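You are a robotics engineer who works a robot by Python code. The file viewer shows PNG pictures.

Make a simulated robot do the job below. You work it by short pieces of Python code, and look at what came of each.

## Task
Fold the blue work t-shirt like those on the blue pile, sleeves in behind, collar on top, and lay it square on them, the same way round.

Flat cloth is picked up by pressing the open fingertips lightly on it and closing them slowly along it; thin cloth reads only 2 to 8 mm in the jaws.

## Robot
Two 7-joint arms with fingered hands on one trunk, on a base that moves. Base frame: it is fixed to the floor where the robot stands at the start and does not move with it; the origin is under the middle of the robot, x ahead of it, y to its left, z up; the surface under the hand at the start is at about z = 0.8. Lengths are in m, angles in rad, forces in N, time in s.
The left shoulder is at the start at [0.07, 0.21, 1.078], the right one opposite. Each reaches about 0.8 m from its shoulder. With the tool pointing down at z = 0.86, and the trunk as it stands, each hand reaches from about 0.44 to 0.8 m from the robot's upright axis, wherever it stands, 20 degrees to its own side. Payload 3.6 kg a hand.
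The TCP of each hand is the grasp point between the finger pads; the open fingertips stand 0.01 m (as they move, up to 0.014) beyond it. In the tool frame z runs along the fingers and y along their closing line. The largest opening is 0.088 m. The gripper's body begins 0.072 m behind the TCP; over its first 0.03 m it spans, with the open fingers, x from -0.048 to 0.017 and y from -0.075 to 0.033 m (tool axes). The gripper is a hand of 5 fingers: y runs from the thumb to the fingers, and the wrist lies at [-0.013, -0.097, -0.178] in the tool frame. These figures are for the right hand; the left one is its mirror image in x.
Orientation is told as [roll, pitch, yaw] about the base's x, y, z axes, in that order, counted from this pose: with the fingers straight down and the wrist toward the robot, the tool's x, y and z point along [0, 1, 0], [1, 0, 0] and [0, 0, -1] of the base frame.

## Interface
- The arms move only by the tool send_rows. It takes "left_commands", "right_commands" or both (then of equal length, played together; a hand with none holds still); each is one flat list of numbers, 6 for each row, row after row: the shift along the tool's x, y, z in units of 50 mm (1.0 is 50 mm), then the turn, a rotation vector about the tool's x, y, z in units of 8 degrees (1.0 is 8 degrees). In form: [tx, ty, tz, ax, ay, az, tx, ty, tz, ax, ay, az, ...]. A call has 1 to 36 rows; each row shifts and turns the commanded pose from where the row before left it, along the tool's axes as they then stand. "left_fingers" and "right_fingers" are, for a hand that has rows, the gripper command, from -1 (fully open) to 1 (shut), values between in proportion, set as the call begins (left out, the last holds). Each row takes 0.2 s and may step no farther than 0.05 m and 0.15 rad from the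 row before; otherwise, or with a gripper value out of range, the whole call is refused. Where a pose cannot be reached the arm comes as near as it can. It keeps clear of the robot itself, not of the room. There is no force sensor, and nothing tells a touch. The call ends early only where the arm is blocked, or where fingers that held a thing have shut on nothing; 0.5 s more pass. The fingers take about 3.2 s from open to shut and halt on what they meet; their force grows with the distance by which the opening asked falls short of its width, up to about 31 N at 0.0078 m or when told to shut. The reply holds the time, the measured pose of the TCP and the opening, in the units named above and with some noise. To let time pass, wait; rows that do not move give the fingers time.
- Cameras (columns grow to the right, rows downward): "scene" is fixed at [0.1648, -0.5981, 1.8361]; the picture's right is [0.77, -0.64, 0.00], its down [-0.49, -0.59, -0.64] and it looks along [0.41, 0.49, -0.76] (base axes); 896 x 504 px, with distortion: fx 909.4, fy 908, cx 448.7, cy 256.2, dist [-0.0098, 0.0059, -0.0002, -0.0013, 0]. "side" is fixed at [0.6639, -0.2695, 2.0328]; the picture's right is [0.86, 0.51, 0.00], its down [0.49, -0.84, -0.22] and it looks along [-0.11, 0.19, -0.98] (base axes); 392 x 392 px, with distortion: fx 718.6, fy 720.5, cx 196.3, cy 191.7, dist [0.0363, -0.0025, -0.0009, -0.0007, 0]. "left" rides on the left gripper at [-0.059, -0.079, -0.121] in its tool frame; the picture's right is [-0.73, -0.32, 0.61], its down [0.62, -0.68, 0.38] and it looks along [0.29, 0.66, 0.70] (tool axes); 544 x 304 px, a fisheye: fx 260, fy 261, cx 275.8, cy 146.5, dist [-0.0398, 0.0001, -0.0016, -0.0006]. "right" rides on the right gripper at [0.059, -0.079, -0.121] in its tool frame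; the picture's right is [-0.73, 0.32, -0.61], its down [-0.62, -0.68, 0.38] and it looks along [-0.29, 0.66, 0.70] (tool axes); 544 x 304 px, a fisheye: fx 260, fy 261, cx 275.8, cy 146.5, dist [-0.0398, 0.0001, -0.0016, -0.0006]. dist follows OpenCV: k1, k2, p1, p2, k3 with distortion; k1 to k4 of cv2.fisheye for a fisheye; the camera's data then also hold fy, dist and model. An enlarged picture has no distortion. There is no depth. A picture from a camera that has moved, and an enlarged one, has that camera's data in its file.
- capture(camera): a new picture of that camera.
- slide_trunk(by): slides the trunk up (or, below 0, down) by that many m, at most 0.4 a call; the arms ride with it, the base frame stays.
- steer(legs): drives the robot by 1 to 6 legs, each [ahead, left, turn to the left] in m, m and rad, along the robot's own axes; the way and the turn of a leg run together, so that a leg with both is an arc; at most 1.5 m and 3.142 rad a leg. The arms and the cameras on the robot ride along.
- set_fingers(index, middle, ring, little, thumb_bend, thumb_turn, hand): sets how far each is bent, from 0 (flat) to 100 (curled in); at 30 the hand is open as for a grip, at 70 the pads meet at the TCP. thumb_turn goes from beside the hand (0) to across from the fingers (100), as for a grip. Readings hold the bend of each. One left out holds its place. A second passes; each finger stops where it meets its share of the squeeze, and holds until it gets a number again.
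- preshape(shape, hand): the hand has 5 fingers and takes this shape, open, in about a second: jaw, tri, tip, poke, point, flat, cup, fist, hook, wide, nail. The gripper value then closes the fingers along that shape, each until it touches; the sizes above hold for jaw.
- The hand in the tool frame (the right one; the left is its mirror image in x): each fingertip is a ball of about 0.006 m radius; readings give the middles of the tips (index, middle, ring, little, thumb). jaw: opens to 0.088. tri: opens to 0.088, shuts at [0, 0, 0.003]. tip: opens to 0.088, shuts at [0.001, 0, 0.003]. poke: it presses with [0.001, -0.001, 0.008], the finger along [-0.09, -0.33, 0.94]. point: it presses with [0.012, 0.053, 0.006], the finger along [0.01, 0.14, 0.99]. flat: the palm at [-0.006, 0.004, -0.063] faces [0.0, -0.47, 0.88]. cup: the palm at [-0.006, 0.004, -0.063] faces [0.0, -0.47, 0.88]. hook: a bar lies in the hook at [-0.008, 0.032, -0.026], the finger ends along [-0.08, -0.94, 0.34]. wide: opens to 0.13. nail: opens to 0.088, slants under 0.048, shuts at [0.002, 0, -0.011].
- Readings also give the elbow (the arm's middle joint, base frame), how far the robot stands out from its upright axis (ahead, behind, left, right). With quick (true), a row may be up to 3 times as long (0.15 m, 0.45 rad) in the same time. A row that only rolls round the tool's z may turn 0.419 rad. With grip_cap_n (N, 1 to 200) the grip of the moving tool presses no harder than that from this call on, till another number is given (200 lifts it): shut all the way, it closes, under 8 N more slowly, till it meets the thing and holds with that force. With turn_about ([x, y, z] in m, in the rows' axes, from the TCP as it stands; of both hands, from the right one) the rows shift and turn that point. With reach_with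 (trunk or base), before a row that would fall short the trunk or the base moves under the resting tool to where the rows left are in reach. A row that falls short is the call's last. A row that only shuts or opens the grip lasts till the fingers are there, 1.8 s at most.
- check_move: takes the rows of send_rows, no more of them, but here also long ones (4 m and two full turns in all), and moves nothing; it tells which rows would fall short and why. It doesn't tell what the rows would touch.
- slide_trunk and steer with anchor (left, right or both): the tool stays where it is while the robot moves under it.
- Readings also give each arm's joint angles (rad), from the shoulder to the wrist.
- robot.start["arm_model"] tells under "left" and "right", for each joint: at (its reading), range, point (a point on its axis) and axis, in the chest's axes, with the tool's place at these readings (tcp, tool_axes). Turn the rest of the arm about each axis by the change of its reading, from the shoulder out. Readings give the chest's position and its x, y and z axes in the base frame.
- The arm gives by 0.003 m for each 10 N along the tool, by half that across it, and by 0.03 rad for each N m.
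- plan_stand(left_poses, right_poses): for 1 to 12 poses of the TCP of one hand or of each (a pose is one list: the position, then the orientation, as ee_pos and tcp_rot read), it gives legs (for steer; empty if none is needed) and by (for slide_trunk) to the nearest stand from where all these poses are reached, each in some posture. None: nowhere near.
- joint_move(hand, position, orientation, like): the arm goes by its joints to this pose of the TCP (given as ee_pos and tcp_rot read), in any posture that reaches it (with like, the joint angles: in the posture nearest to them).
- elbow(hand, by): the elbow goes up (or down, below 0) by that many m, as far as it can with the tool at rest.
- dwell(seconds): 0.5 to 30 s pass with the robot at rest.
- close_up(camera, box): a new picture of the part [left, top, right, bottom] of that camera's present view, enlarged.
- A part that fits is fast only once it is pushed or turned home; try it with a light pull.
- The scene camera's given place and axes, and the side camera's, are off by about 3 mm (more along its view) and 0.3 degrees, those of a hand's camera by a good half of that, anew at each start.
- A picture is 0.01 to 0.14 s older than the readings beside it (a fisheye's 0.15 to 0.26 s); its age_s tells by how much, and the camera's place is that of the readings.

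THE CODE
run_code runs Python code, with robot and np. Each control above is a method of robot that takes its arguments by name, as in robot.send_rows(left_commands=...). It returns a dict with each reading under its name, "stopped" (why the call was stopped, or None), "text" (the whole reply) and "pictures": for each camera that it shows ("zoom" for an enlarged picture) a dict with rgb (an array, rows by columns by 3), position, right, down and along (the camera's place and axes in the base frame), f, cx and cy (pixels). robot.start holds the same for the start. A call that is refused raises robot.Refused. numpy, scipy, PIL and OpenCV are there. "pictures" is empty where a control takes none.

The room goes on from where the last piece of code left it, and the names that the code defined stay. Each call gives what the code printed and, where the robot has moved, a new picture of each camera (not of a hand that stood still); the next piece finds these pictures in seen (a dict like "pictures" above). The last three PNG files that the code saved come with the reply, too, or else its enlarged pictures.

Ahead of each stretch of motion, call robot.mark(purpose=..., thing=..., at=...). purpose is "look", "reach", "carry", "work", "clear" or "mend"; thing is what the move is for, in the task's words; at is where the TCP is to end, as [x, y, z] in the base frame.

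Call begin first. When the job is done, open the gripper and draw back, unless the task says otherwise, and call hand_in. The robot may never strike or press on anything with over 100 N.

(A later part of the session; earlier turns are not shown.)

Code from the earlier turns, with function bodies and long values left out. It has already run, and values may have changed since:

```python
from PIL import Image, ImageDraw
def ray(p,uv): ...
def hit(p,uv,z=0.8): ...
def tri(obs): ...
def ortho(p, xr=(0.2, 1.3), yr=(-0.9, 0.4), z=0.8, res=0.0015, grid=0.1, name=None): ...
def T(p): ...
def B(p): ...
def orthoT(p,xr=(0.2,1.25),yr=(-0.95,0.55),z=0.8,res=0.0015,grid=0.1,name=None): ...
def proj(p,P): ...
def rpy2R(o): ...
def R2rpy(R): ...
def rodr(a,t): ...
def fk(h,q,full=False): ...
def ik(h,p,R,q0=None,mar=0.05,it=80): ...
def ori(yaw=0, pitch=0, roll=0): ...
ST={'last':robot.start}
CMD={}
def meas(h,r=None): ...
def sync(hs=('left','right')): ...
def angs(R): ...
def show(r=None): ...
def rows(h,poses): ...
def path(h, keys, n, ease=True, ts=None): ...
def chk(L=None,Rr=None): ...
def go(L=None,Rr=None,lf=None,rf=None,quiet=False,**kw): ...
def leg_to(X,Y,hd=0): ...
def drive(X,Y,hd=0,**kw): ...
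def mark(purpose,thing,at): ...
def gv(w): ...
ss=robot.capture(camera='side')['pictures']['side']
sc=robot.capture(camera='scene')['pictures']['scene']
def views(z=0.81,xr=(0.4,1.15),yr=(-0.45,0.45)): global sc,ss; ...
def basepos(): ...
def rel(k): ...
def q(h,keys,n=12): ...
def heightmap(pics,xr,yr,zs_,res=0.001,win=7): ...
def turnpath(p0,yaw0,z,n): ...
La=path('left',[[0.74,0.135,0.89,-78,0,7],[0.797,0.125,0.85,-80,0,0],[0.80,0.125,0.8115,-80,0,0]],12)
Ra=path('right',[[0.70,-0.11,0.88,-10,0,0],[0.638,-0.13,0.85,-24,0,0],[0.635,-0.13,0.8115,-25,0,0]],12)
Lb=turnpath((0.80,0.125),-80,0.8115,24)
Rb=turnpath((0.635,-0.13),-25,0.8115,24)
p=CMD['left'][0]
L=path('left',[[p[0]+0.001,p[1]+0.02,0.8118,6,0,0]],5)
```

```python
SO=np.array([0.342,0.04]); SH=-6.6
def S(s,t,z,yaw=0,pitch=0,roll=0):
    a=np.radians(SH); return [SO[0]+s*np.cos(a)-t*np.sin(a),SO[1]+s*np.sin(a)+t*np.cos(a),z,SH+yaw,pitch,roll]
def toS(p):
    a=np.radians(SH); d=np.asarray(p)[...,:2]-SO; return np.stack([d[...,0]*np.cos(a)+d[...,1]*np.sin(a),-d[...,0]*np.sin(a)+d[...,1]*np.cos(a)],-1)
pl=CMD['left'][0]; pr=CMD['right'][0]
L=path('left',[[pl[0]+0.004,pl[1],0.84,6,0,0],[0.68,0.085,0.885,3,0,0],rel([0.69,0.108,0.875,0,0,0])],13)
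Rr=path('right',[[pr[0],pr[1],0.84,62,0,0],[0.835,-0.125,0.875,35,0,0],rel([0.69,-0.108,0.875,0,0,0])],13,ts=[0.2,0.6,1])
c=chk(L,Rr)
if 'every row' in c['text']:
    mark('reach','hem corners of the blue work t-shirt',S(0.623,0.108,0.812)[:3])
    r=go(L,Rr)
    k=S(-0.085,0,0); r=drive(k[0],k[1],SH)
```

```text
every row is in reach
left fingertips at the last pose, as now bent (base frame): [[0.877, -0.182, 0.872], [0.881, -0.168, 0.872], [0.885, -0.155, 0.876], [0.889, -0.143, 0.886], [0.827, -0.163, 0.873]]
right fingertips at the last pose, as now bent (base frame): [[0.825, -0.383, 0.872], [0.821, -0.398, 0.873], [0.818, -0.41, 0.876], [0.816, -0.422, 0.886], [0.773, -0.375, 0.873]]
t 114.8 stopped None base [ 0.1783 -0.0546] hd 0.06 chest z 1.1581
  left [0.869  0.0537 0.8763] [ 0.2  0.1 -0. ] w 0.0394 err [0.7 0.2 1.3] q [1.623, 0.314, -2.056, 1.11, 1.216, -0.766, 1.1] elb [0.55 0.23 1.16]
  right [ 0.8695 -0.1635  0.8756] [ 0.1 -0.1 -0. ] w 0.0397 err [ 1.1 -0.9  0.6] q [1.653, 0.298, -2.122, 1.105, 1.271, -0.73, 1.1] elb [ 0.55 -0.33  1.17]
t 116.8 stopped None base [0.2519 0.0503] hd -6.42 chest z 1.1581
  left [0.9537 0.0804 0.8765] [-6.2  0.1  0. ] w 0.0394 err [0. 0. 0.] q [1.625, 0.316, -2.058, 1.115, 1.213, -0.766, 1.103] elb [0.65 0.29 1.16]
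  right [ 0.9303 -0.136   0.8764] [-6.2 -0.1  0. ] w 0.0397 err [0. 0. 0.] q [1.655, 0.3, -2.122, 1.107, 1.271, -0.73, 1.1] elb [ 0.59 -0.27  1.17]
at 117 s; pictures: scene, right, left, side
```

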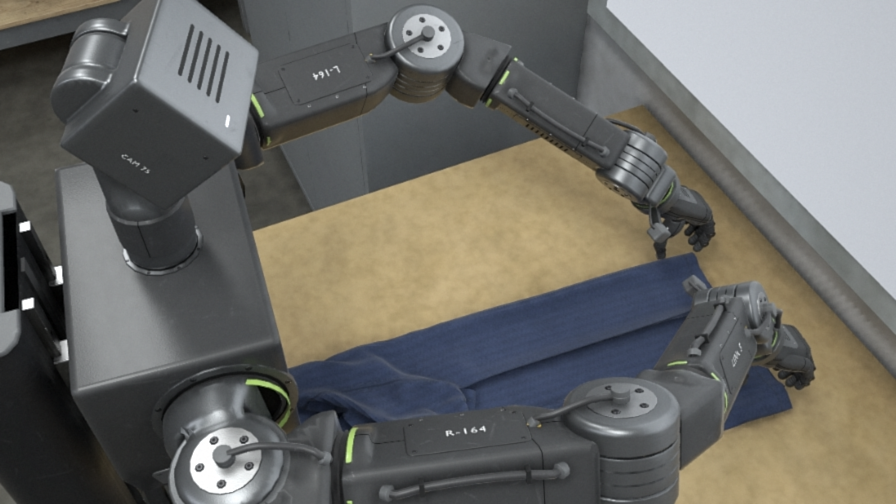

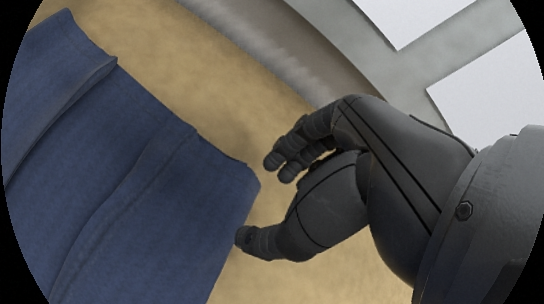

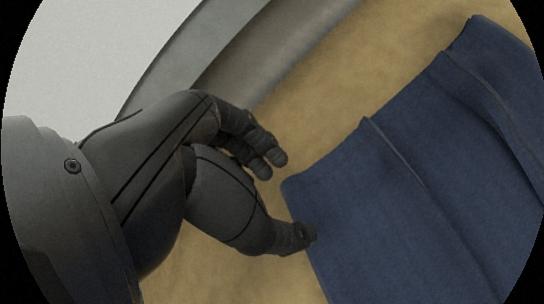

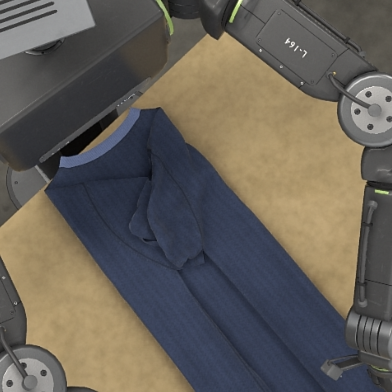

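```python
def orthoS(p,sr=(-0.08,0.72),tr=(-0.22,0.22),z=0.81,res=0.001,grid=0.05,name=None):
    a=np.radians(SH); Rs=np.array([[np.cos(a),-np.sin(a),0],[np.sin(a),np.cos(a),0],[0,0,1]])
    q=dict(p)
    q['position']=(T(p['position'])-np.r_[SO,0])@Rs
    for k in ('right','down','along'): q[k]=T(p[k])@Rs
    return ortho(q,sr,tr,z,res,grid,name)
zl2=robot.close_up(camera='left',box=[260,10,500,230])['pictures']['zoom']
zr2=robot.close_up(camera='right',box=[50,0,290,230])['pictures']['zoom']
orthoS(zl2,sr=(0.52,0.72),tr=(-0.2,0.2),z=0.81,res=0.0005,grid=0.02,name='a.png')
orthoS(zr2,sr=(0.52,0.72),tr=(-0.2,0.2),z=0.81,res=0.0005,grid=0.02,name='b.png')
orthoS(robot.capture(camera='side')['pictures']['side'],name='c.png');
```

```text
at 117 s; pictures: a.png, b.png, c.png
```

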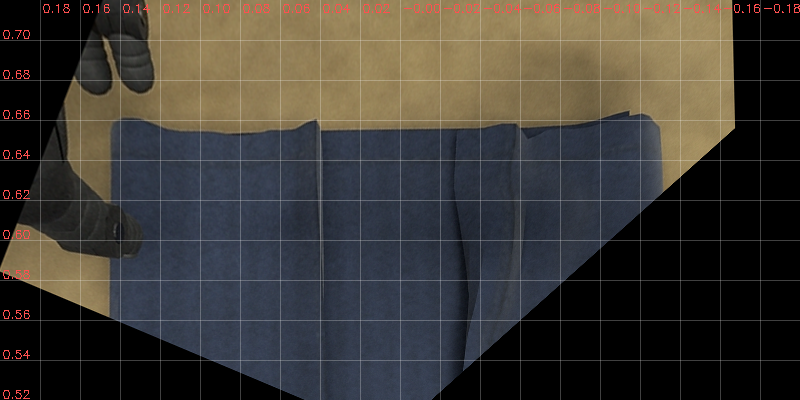

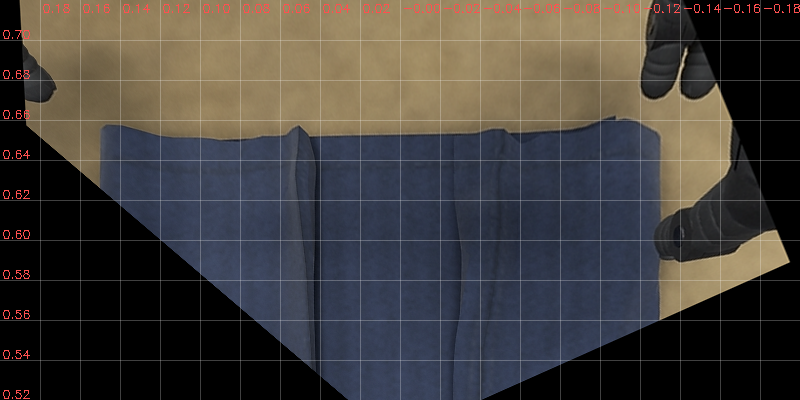

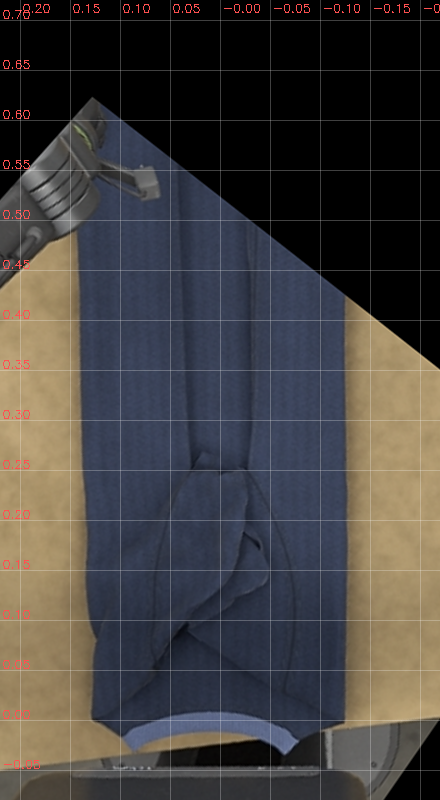

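```python
L=path('left',[S(0.620,0.113,0.84),S(0.621,0.113,0.811)],7); Rr=path('right',[S(0.620,-0.097,0.84),S(0.621,-0.097,0.811)],7)
c=chk(L,Rr)
if 'every row' in c['text']:
    r=go(L,Rr)
    zl2=robot.close_up(camera='left',box=[220,120,380,280])['pictures']['zoom']
    zr2=robot.close_up(camera='right',box=[180,130,330,280])['pictures']['zoom']
```

```text
every row is in reach
left fingertips at the last pose, as now bent (base frame): [[0.983, -0.185, 0.808], [0.988, -0.172, 0.807], [0.994, -0.159, 0.811], [1.0, -0.147, 0.821], [0.935, -0.161, 0.808]]
right fingertips at the last pose, as now bent (base frame): [[0.91, -0.371, 0.808], [0.904, -0.384, 0.808], [0.899, -0.397, 0.811], [0.897, -0.409, 0.821], [0.858, -0.357, 0.808]]
t 118.9 stopped None base [0.2519 0.0503] hd -6.42 chest z 1.1578
  left [0.9723 0.0808 0.8139] [-6.8  0.1 -0.1] w 0.04 err [ 0.5 -0.1  2.9] q [1.445, 0.208, -2.021, 0.815, 1.248, -0.656, 0.946] elb [0.65 0.26 1.11]
  right [ 0.9484 -0.1276  0.8136] [-6.8  0.3 -0.1] w 0.04 err [0.7 0.2 2.6] q [1.45, 0.176, -2.04, 0.803, 1.241, -0.667, 0.991] elb [ 0.6  -0.23  1.11]
at 119 s; pictures: scene, right, left, side, 172_zoom.png, 173_zoom.png
```

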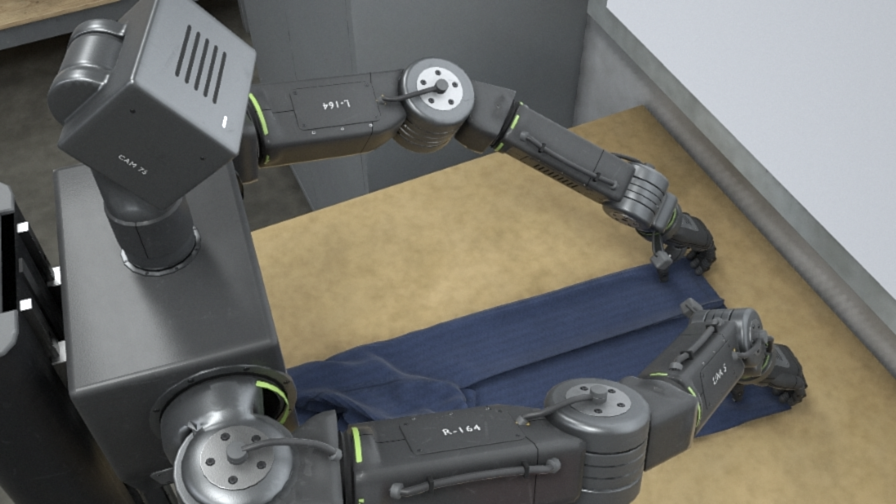

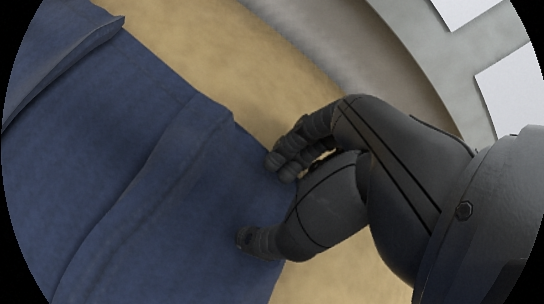

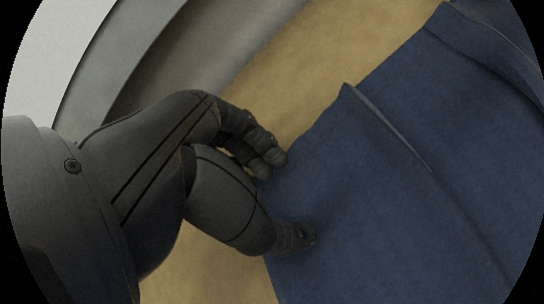

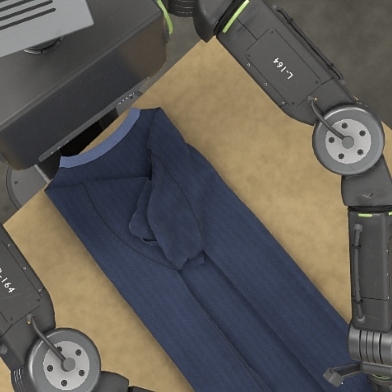

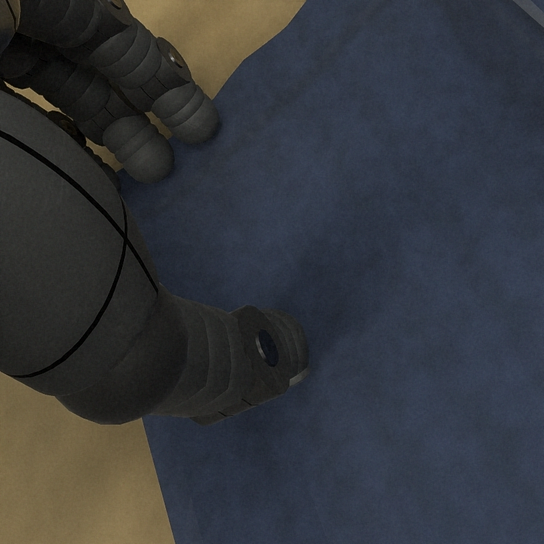

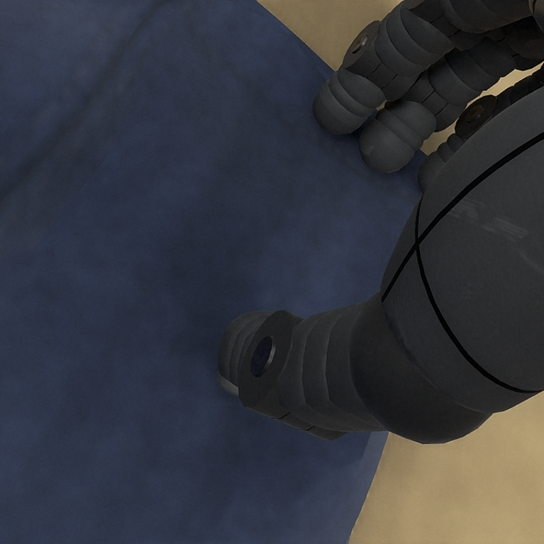

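```python
L=path('left',[S(0.604,0.113,0.811)],6,ease=False); L+=[L[-1]]*3
Rr=path('right',[S(0.604,-0.097,0.811)],6,ease=False); Rr+=[Rr[-1]]*3
r=go(L,Rr,lf=1,rf=1)
print(r['left_bend'],r['right_bend'])
mark('work','hem of the blue work t-shirt, folded to the shoulders',S(0.05,0.113,0.85)[:3])
L=path('left',[S(0.597,0.113,0.84),S(0.578,0.113,0.875,0,3)],7); Rr=path('right',[S(0.597,-0.097,0.84),S(0.578,-0.097,0.875,0,3)],7)
r=go(L,Rr)
zl2=robot.close_up(camera='left',box=[230,60,470,300])['pictures']['zoom']
zr2=robot.close_up(camera='right',box=[100,60,340,300])['pictures']['zoom']
za=robot.close_up(camera='scene',box=[640,200,860,440])['pictures']['zoom']
```

```text
t 121.4 stopped None base [0.2519 0.0503] hd -6.42 chest z 1.1583
  left [0.9555 0.0832 0.8145] [-6.9  0.1 -0.1] w 0.0 err [0.5 0.3 3.5] q [1.491, 0.258, -2.079, 0.963, 1.178, -0.658, 1.089] elb [0.65 0.27 1.12]
  right [ 0.9318 -0.1254  0.8144] [-6.8  0.4 -0.1] w 0.0 err [0.9 0.4 3.4] q [1.482, 0.232, -2.065, 0.955, 1.148, -0.684, 1.126] elb [ 0.59 -0.24  1.12]
[68.0, 70.0, 71.0, 72.0, 69.0, 100.0] [66.0, 70.0, 71.0, 72.0, 70.0, 100.0]
t 123.4 stopped None base [0.2519 0.0503] hd -6.42 chest z 1.1583
  left [0.9298 0.0861 0.8748] [-6.8  2.8 -0.1] w 0.0 err [ 0.6  0.3 -0.2] q [1.662, 0.398, -2.094, 1.325, 1.028, -0.773, 1.312] elb [0.65 0.31 1.17]
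  right [ 0.9055 -0.1222  0.8745] [-6.8  2.8  0.2] w 0.0 err [ 0.5  0.6 -0.5] q [1.655, 0.37, -2.086, 1.316, 1.021, -0.796, 1.344] elb [ 0.58 -0.29  1.17]
at 125 s; pictures: scene, right, left, side, 177_zoom.png, 178_zoom.png, 179_zoom.png
```

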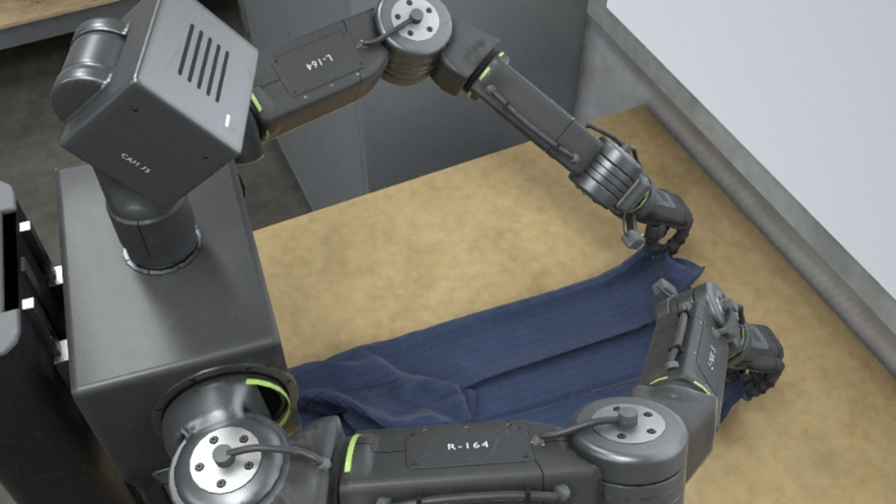

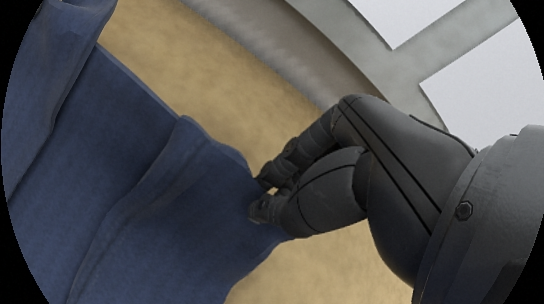

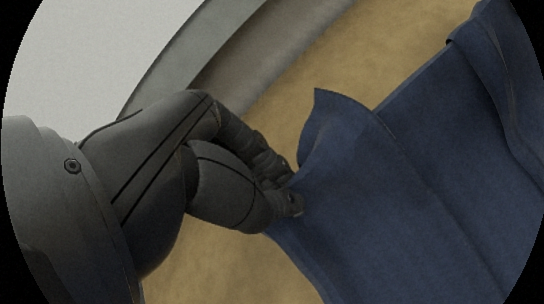

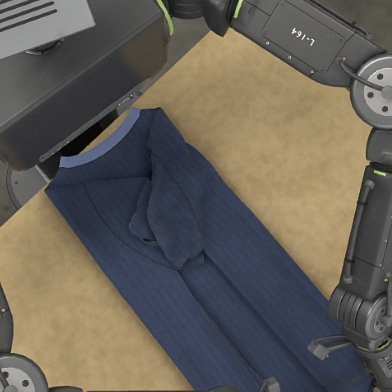

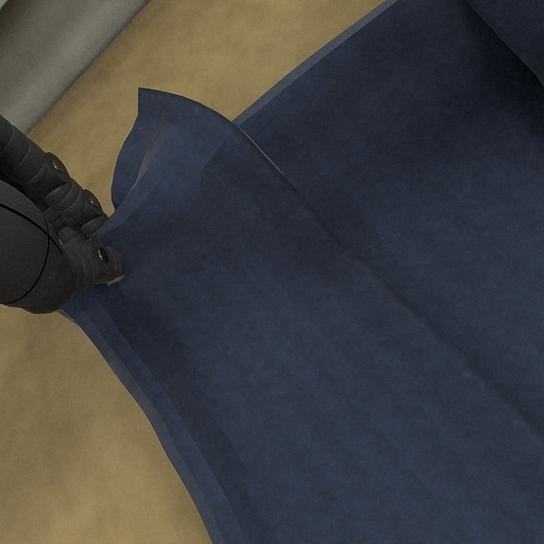

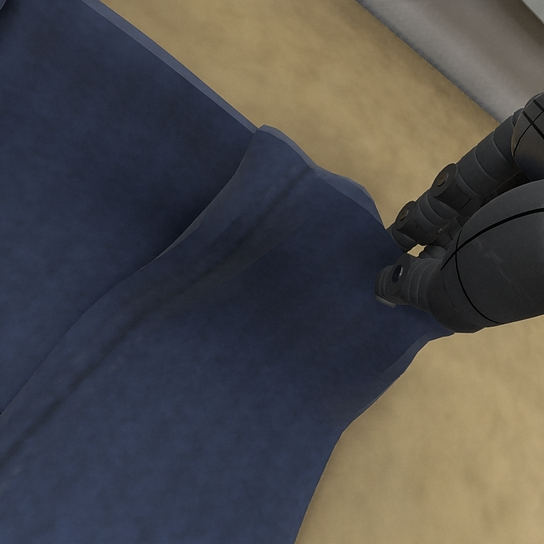

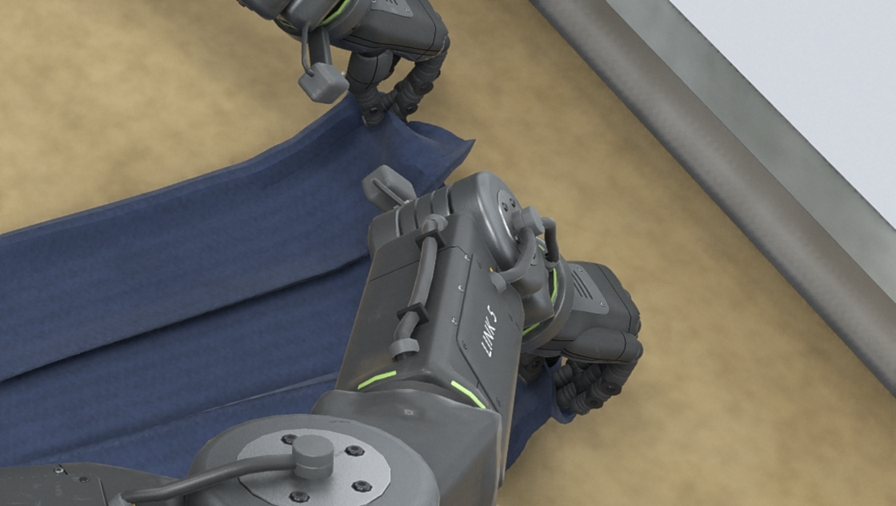

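```python
L=path('left',[S(0.535,0.115,0.922,0,8),S(0.485,0.116,0.957,0,14)],8); Rr=path('right',[S(0.535,-0.101,0.922,0,8),S(0.485,-0.103,0.957,0,14)],8)
c=chk(L,Rr)
if 'every row' in c['text']:
    r=go(L,Rr)
    zl2=robot.close_up(camera='left',box=[230,60,520,300])['pictures']['zoom']
    za=robot.close_up(camera='scene',box=[520,170,800,450])['pictures']['zoom']
```

```text
every row is in reach
left fingertips at the last pose, as now bent (base frame): [[0.839, -0.125, 0.955], [0.842, -0.115, 0.955], [0.844, -0.096, 0.956], [0.846, -0.084, 0.967], [0.828, -0.117, 0.952]]
right fingertips at the last pose, as now bent (base frame): [[0.763, -0.32, 0.953], [0.755, -0.334, 0.954], [0.746, -0.345, 0.956], [0.739, -0.355, 0.967], [0.747, -0.319, 0.952]]
t 129.5 stopped None base [0.2519 0.0503] hd -6.42 chest z 1.1578
  left [0.8374 0.0993 0.9569] [-6.6 14.1 -0.2] w 0.0 err [ 0.3 -0.2 -0.1] q [1.85, 0.651, -2.075, 1.983, 0.66, -1.089, 1.705] elb [0.62 0.39 1.22]
  right [ 0.8121 -0.1175  0.9565] [-6.8 13.9  0. ] w 0.0 err [ 0.1  0.5 -0.5] q [1.848, 0.618, -2.07, 1.976, 0.672, -1.115, 1.724] elb [ 0.54 -0.35  1.22]
at 130 s; pictures: scene, right, left, side, 183_zoom.png, 184_zoom.png
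```

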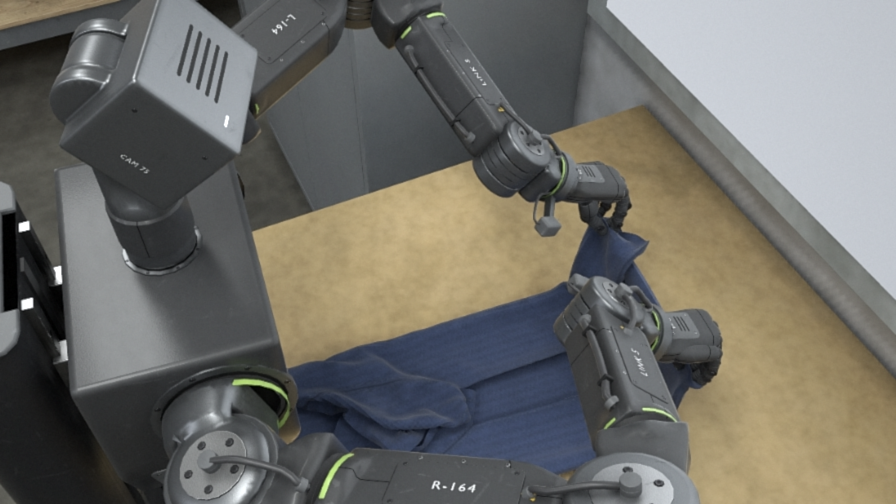

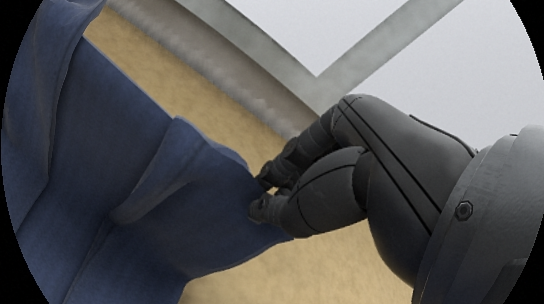

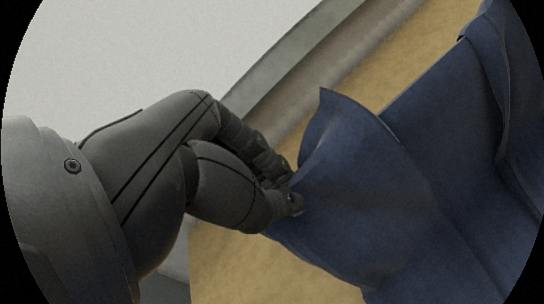

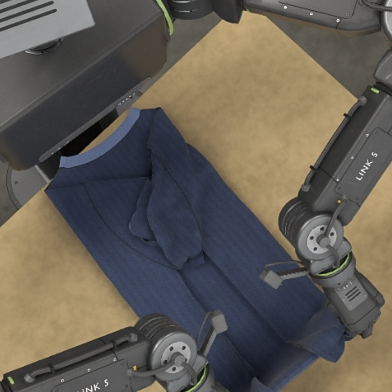

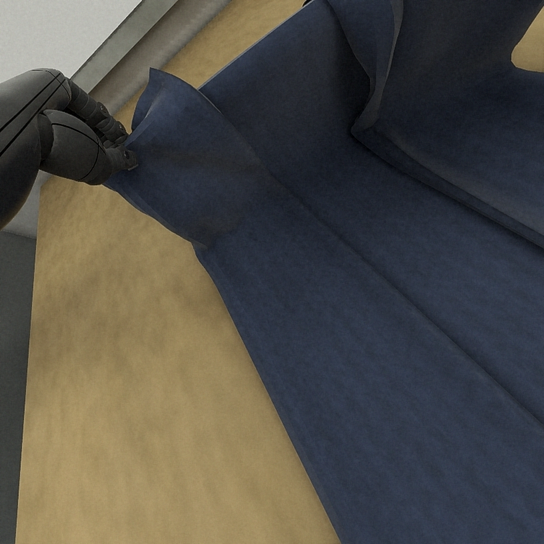

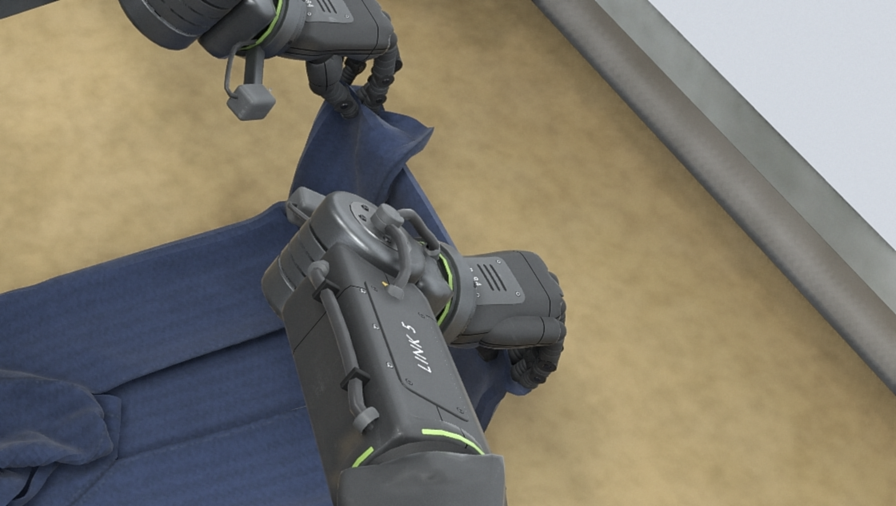

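```python
b=toS(basepos()); print(b)
k=S(b[0]-0.32,0,0); r=drive(k[0],k[1],SH)
print(toS(CMD['left'][0]),toS(CMD['right'][0]))
def viewsS(z=0.82,sr=(-0.12,0.5)):
    global ss,sc
    ss=robot.capture(camera='side')['pictures']['side']; sc=robot.capture(camera='scene')['pictures']['scene']
    orthoS(ss,sr=sr,z=z,res=0.0008,name='a.png')
    za=robot.close_up(camera='scene',box=[220,270,620,504])['pictures']['zoom']; Image.fromarray(za['rgb']).save('b.png')
viewsS()
```

```text
[-0.09066505 -0.00012748]
t 132.2 stopped None base [-0.0496  0.0823] hd -5.73 chest z 1.1578
  left [0.5308 0.1374 0.9578] [-6.2 14.2 -0.2] w 0.0 err [0. 0. 0.] q [1.85, 0.653, -2.075, 1.986, 0.658, -1.089, 1.705] elb [0.31 0.42 1.22]
  right [ 0.5078 -0.0802  0.9578] [-6.2 14.   0. ] w 0.0 err [0. 0. 0.] q [1.848, 0.618, -2.07, 1.976, 0.674, -1.115, 1.724] elb [ 0.24 -0.32  1.22]
[0.17635958 0.11847814] [ 0.17850252 -0.10038176]
at 133 s; pictures: scene, right, left, side, a.png, b.png
```

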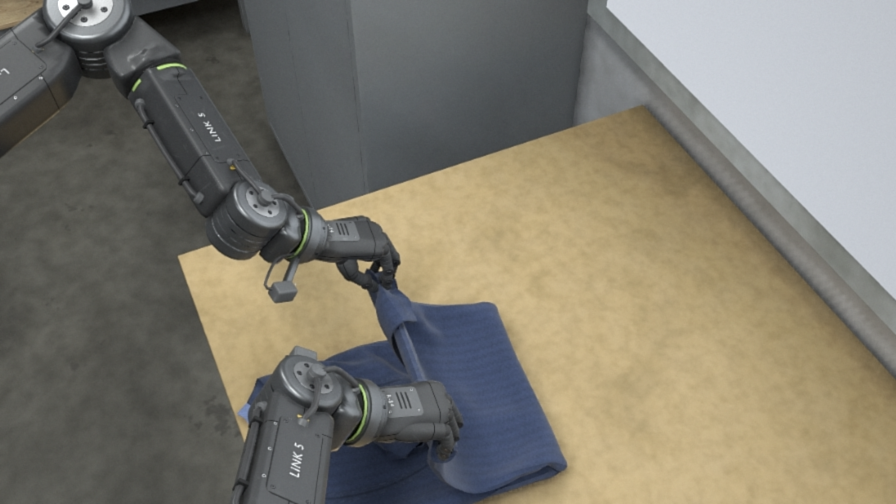

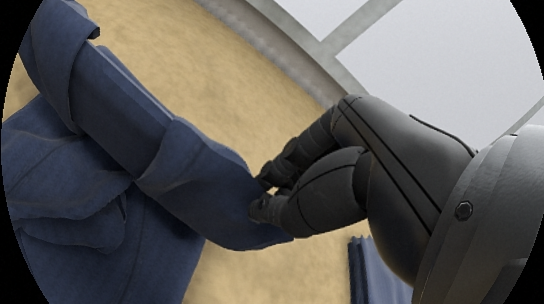

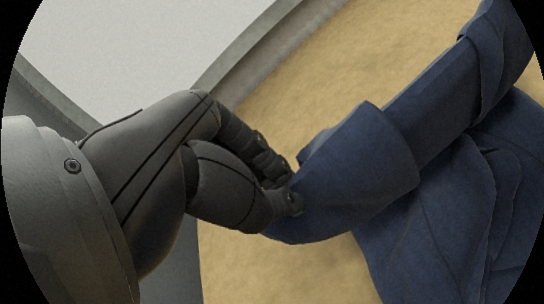

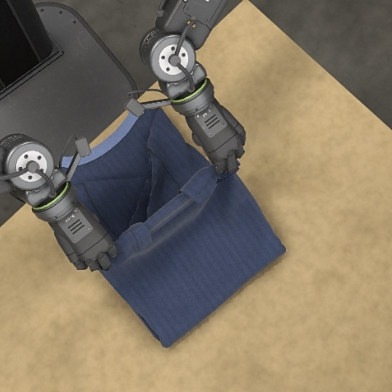

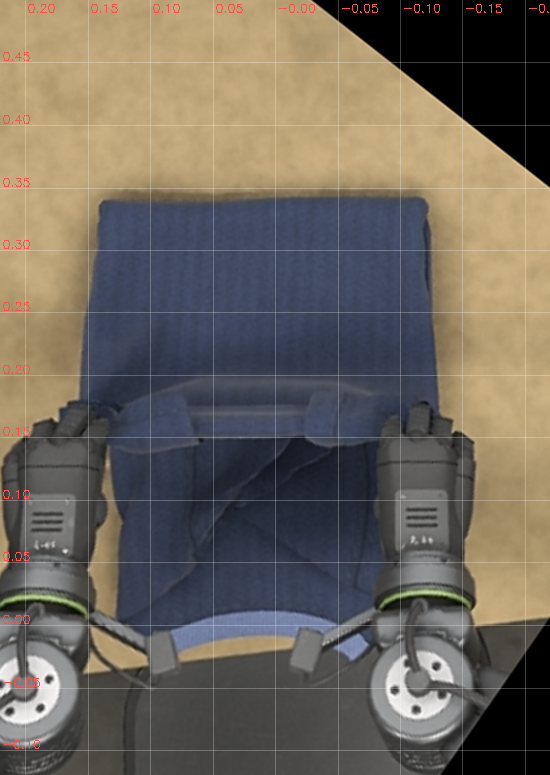

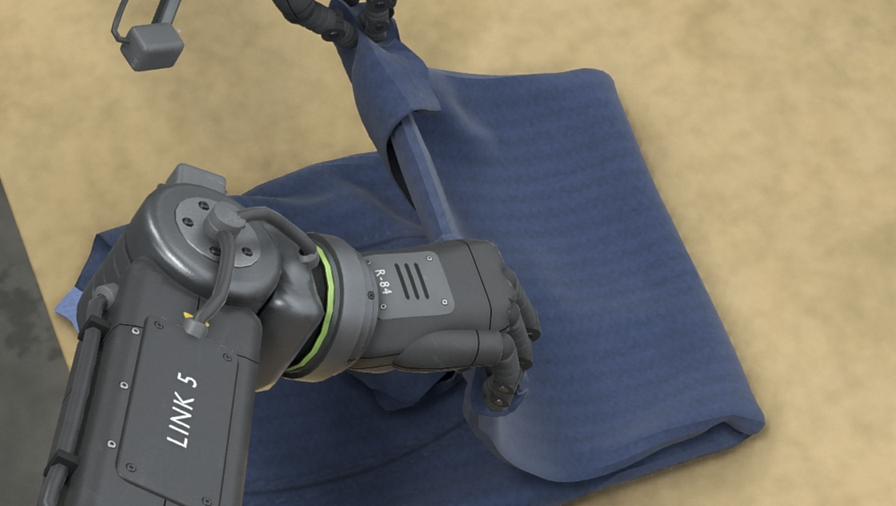

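```python
L=path('left',[S(0.12,0.116,0.922,0,19),S(0.078,0.114,0.88,0,23),S(0.06,0.113,0.85,0,25)],11); Rr=path('right',[S(0.12,-0.103,0.922,0,19),S(0.078,-0.105,0.88,0,23),S(0.06,-0.106,0.85,0,25)],11)
c=chk(L,Rr)
if 'every row' in c['text']:
    r=go(L,Rr); viewsS()
```

```text
left hand would fall short: row 10, 11 (row 10: joint 3, 6 at its end (1 is at the shoulder); short by 0.012 m and 0.035 rad; another posture of the arm reaches the last pose; with reach_with the robot looks for a place from which the rows are in reach)
right hand would fall short: row 9, 10 (row 9: joint 3, 6 at its end (1 is at the shoulder); short by 0.008 m and 0.017 rad; another posture of the arm reaches the last pose; with reach_with the robot looks for a place from which the rows are in reach)
left fingertips at the last pose, as now bent (base frame): [[0.444, 0.027, 0.849], [0.446, 0.037, 0.849], [0.448, 0.056, 0.849], [0.448, 0.069, 0.859], [0.433, 0.034, 0.844]]
right fingertips at the last pose, as now bent (base frame): [[0.368, -0.168, 0.847], [0.36, -0.182, 0.847], [0.35, -0.193, 0.848], [0.342, -0.202, 0.858], [0.352, -0.168, 0.843]]
at 133 s; pictures: scene, side
```

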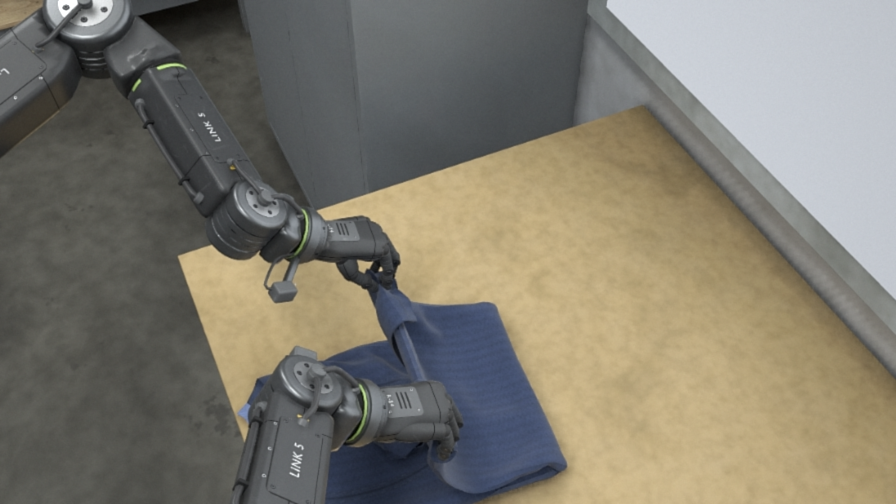

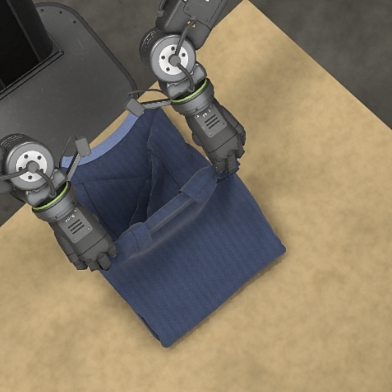

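```python
q0=np.array(ST['last']['left_joint angles'])
def rng(y,z,pit,cz,yaw=0):
    ok=[]
    qs,e=ik('left',np.array([0.62,y,z-cz]),ori(yaw,pit),q0,it=200)
    if e>1e-3: return None
    for xs in (np.arange(0.62,0.95,0.01),np.arange(0.62,0.2,-0.01)):
        q=qs.copy()
        for x in xs:
            q,e=ik('left',np.array([x,y,z-cz]),ori(yaw,pit),q)
            if e>1e-3: break
            ok.append(x)
    return round(float(min(ok)),2),round(float(max(ok)),2),qs.round(1)
for cz in (1.158,1.3):
  for z,pit in [(0.957,14),(0.85,35),(0.82,0),(0.82,20),(0.81,50),(0.81,65),(0.81,80),(1.0,45),(1.22,35),(1.22,10),(1.0,0),(0.87,-20)]:
    print(cz,z,pit,rng(0.105,z,pit,cz))
```

```text
1.158 0.957 14 (0.44, 0.79, array([ 1.8,  0.5, -2.1,  1.7,  0.7, -1. ,  1.6]))
1.158 0.85 35 (0.34, 0.8, array([ 1.5,  0.5, -2.1,  1.7, -0.1, -1.2,  2.1]))
1.158 0.82 0 (0.35, 0.73, array([ 1.6,  0.4, -2.1,  1.4,  0.9, -0.8,  1.5]))
1.158 0.82 20 (0.48, 0.77, array([ 1.5,  0.5, -2.1,  1.6,  0.2, -1. ,  1.9]))
1.158 0.81 50 (0.21, 0.77, array([ 1.3,  0.4, -2.2,  1.5, -0.5, -1.3,  2.3]))
1.158 0.81 65 (0.21, 0.74, array([ 0.9,  0.4, -1.9,  1.3, -0.9, -1.4,  2.3]))
1.158 0.81 80 (0.21, 0.68, array([ 0.7,  0.3, -1.5,  1. , -1.4, -1.4,  2.5]))
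1.158 1.0 45 (0.48, 0.84, array([ 1.7,  0.6, -2.1,  2. , -0. , -1.3,  2. ]))
1.158 1.22 35 (0.43, 0.82, array([ 2.2,  0.6, -1.9,  1.8,  0.8, -1.1,  1.5]))
1.158 1.22 10 (0.32, 0.74, array([ 2.2,  0.5, -1.9,  1.4,  1.5, -1.2,  1. ]))
1.158 1.0 0 (0.4, 0.75, array([ 1.9,  0.5, -2. ,  1.6,  1.3, -1. ,  1.2]))
1.158 0.87 -20 (0.32, 0.68, array([ 1.7,  0.3, -2.1,  1.1,  1.6, -1. ,  0.8]))
1.3 0.957 14 (0.44, 0.76, array([ 1.5,  0.5, -2.1,  1.6,  0.4, -0.9,  1.8]))
1.3 0.85 35 (0.21, 0.72, array([ 1.1,  0.3, -2.2,  1.2, -0.3, -1. ,  2.3]))
1.3 0.82 0 (0.33, 0.67, array([ 1.3,  0.2, -2.2,  1. ,  0.7, -0.6,  1.6]))
1.3 0.82 20 (0.21, 0.7, array([ 1.1,  0.3, -2.1,  1.1, -0. , -0.8,  2.1]))
1.3 0.81 50 (0.21, 0.65, array([ 0.9,  0.1, -2.2,  0.7, -0.6, -1.1,  2.6]))
1.3 0.81 65 None
1.3 0.81 80 None
1.3 1.0 45 (0.21, 0.8, array([ 1.4,  0.5, -2.2,  1.7, -0.3, -1.3,  2.2]))
1.3 1.22 35 (0.49, 0.84, array([ 2. ,  0.6, -2. ,  2. ,  0.4, -1.2,  1.8]))
1.3 1.22 10 (0.42, 0.78, array([ 2.1,  0.5, -2. ,  1.7,  1.2, -1. ,  1.3]))
1.3 1.0 0 (0.37, 0.74, array([ 1.7,  0.4, -2.1,  1.5,  1. , -0.8,  1.4]))
1.3 0.87 -20 (0.21, 0.64, array([ 1.3,  0.2, -2.1,  0.7,  1.6, -0.8,  0.7]))
at 133 s; pictures: none, as the robot has not moved
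```

```python
k=S(-0.585,0,0); r=drive(k[0],k[1],SH,anchor='both')
print(toS(CMD['left'][0]),toS(CMD['right'][0]))
L=path('left',[S(0.12,0.116,0.922,0,22),S(0.078,0.114,0.88,0,30),S(0.06,0.113,0.85,0,35)],11); Rr=path('right',[S(0.12,-0.103,0.922,0,22),S(0.078,-0.105,0.88,0,30),S(0.06,-0.106,0.85,0,35)],11)
c=chk(L,Rr)
if 'every row' in c['text']:
    r=go(L,Rr); viewsS()
```

```text
t 137.1 stopped None base [-0.24    0.1059] hd -6.36 chest z 1.1586
  left [0.5326 0.1392 0.9563] [-6.1 13.9 -0.3] w 0.0 err [0. 0. 0.] q [1.674, 0.272, -2.018, 0.937, 1.115, -0.663, 1.087] elb [0.16 0.33 1.18]
  right [ 0.5107 -0.0774  0.9566] [-6.4 13.9 -0.2] w 0.0 err [0. 0. 0.] q [1.656, 0.215, -1.998, 0.878, 1.124, -0.677, 1.059] elb [ 0.1  -0.18  1.17]
[0.17793221 0.12049231] [ 0.18102933 -0.09724087]
every row is in reach
left fingertips at the last pose, as now bent (base frame): [[0.442, 0.027, 0.851], [0.445, 0.038, 0.851], [0.446, 0.057, 0.85], [0.445, 0.07, 0.859], [0.432, 0.035, 0.844]]
right fingertips at the last pose, as now bent (base frame): [[0.366, -0.168, 0.85], [0.358, -0.182, 0.849], [0.348, -0.192, 0.85], [0.338, -0.201, 0.859], [0.351, -0.167, 0.843]]
t 140.2 stopped None base [-0.2399  0.1058] hd -6.36 chest z 1.1613
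  left [0.4133 0.145  0.8506] [-6.1 35.  -0.3] w 0.0 err [-1.3 -0.4  0.6] q [1.395, 0.52, -2.047, 1.614, -0.12, -1.094, 2.044] elb [0.14 0.41 1.1 ]
  right [ 0.3877 -0.0722  0.85  ] [-6.8 35.1  0.1] w 0.0 err [-1.7 -0.   0. ] q [1.4, 0.51, -2.058, 1.611, -0.117, -1.1, 2.049] elb [ 0.06 -0.27  1.1 ]
at 140 s; pictures: scene, right, left, side, a.png, b.png
```

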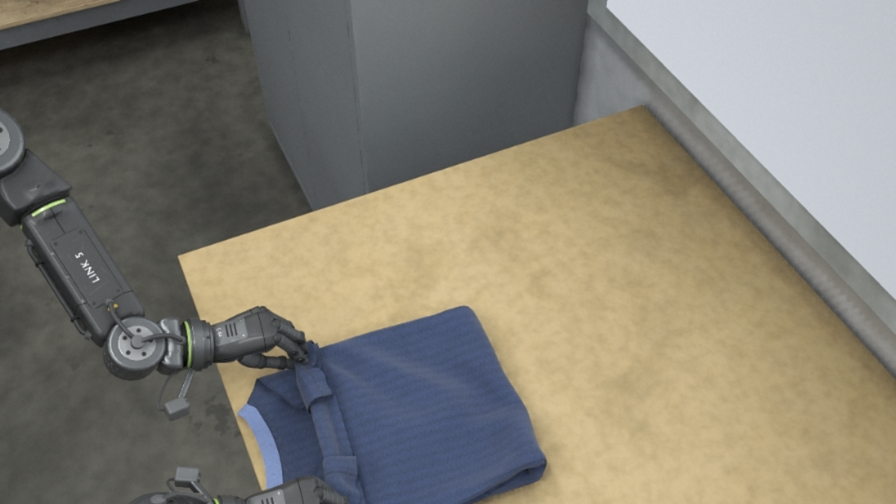

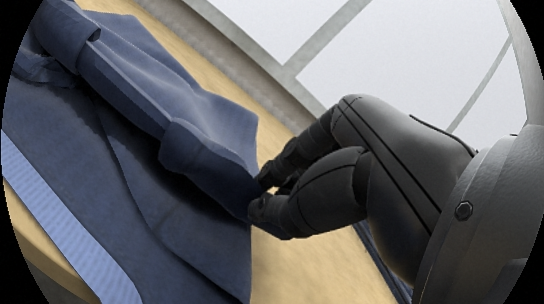

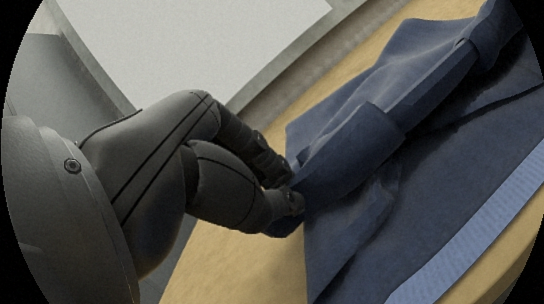

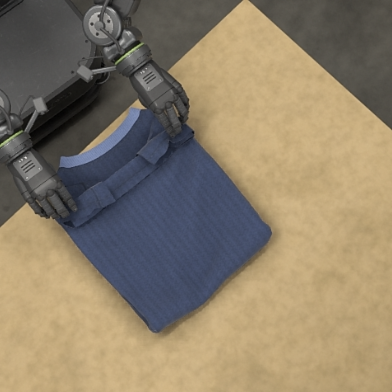

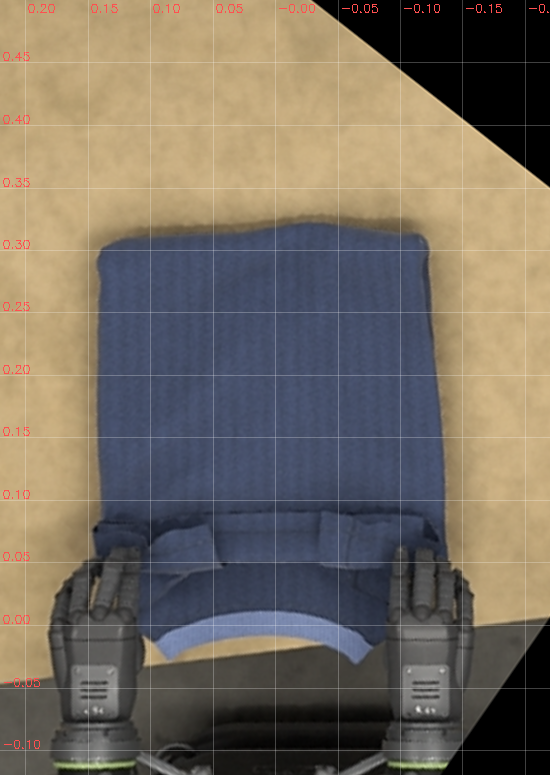

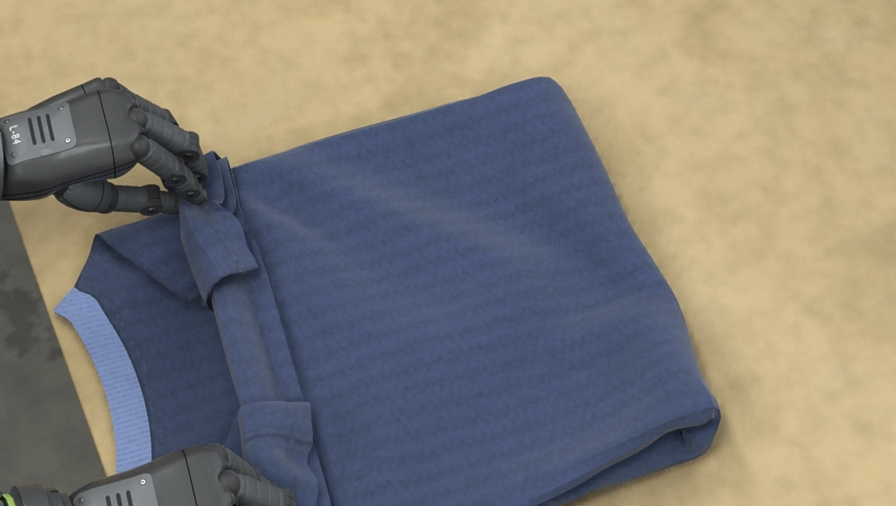

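```python
L=path('left',[S(0.072,0.112,0.842,0,30)],4); Rr=path('right',[S(0.070,-0.105,0.836,0,30)],4)
r=go(L,Rr,quiet=True)
mark('clear','hem of the blue work t-shirt',S(0.075,0.105,0.865)[:3])
L=[CMD['left']]*2+path('left',[S(0.066,0.111,0.848,0,20),S(0.072,0.105,0.868,0,0)],9); Rr=[CMD['right']]*2+path('right',[S(0.064,-0.104,0.842,0,20),S(0.072,-0.098,0.864,0,0)],9)
c=chk(L,Rr)
if 'every row' in c['text']:
    r=go(L,Rr,lf=gv(0.055),rf=gv(0.055)); viewsS()
```

```text
every row is in reach
left fingertips at the last pose, as now bent (base frame): [[0.449, 0.016, 0.865], [0.453, 0.026, 0.865], [0.454, 0.045, 0.868], [0.458, 0.056, 0.879], [0.438, 0.023, 0.867]]
right fingertips at the last pose, as now bent (base frame): [[0.379, -0.164, 0.859], [0.37, -0.178, 0.86], [0.362, -0.189, 0.863], [0.358, -0.2, 0.874], [0.363, -0.164, 0.861]]
t 145.0 stopped None base [-0.2399  0.1058] hd -6.36 chest z 1.1585
  left [0.4245 0.1356 0.8687] [-6.4 -0.1 -0.2] w 0.0565 err [-1.1 -0.4  0.7] q [1.662, 0.379, -2.1, 1.325, 1.091, -0.798, 1.297] elb [0.16 0.37 1.17]
  right [ 0.4013 -0.0655  0.8642] [-6.6  0.2  0.2] w 0.0531 err [-1.   0.1  0.2] q [1.655, 0.368, -2.105, 1.319, 1.075, -0.791, 1.316] elb [ 0.09 -0.23  1.17]
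at 145 s; pictures: scene, right, left, side, a.png, b.png
```

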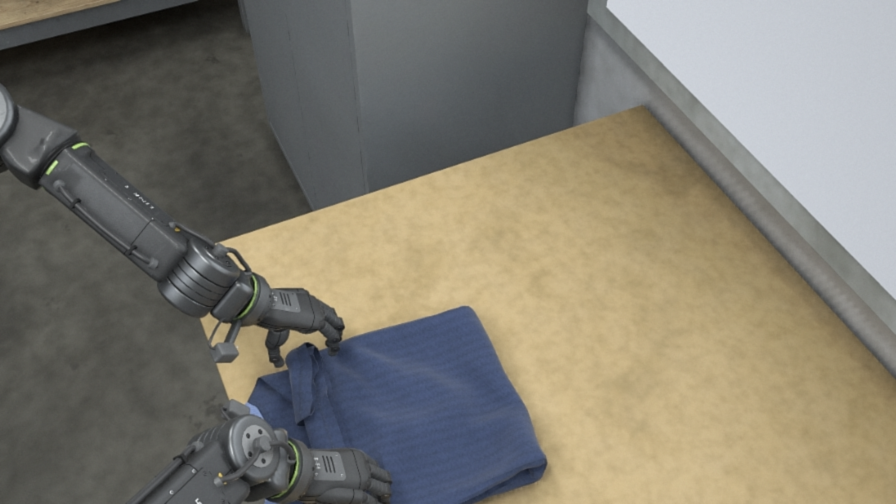

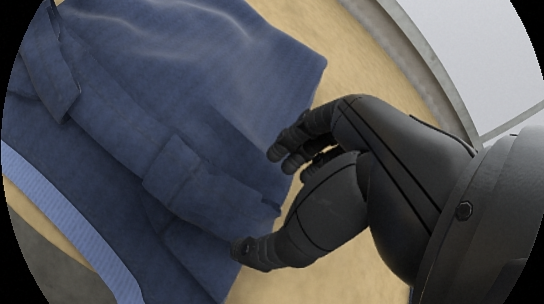

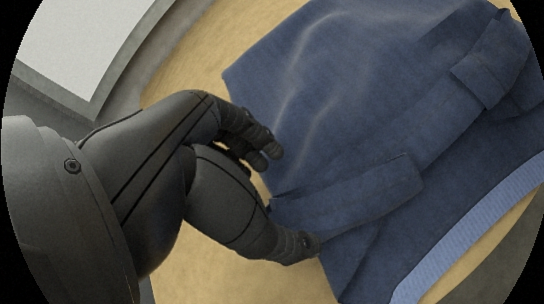

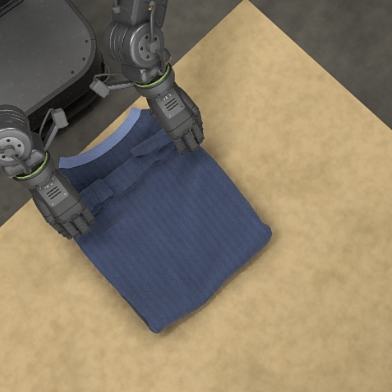

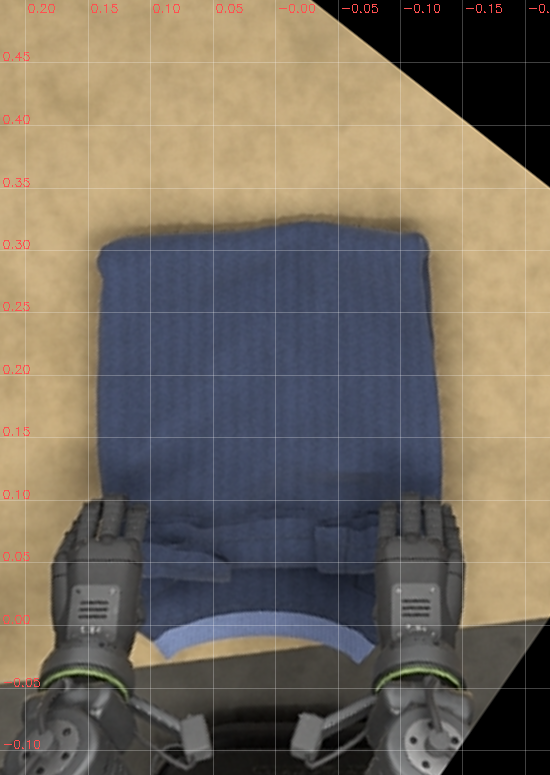

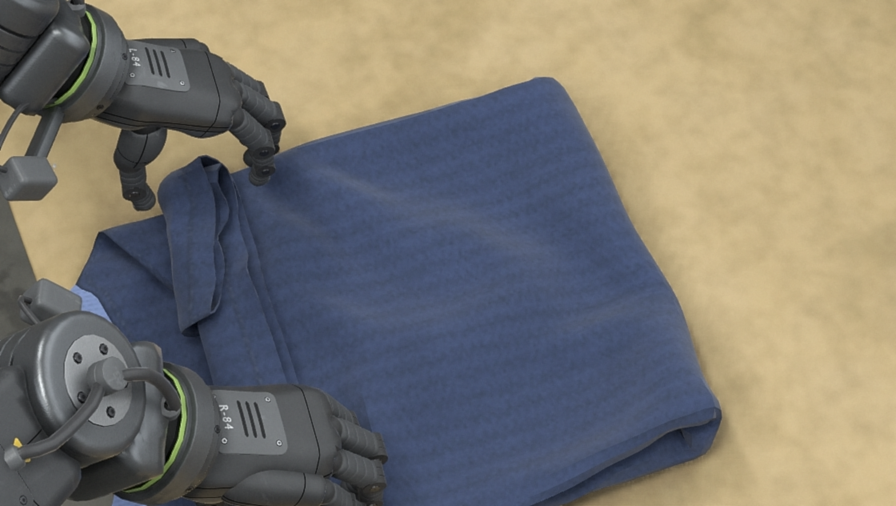

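```python
zl2=robot.close_up(camera='left',box=[260,20,530,290])['pictures']['zoom']
zr2=robot.close_up(camera='right',box=[20,20,290,290])['pictures']['zoom']
zs2=robot.close_up(camera='side',box=[60,100,210,250])['pictures']['zoom']
```

```text
at 145 s; pictures: 207_zoom.png, 208_zoom.png, 209_zoom.png
```

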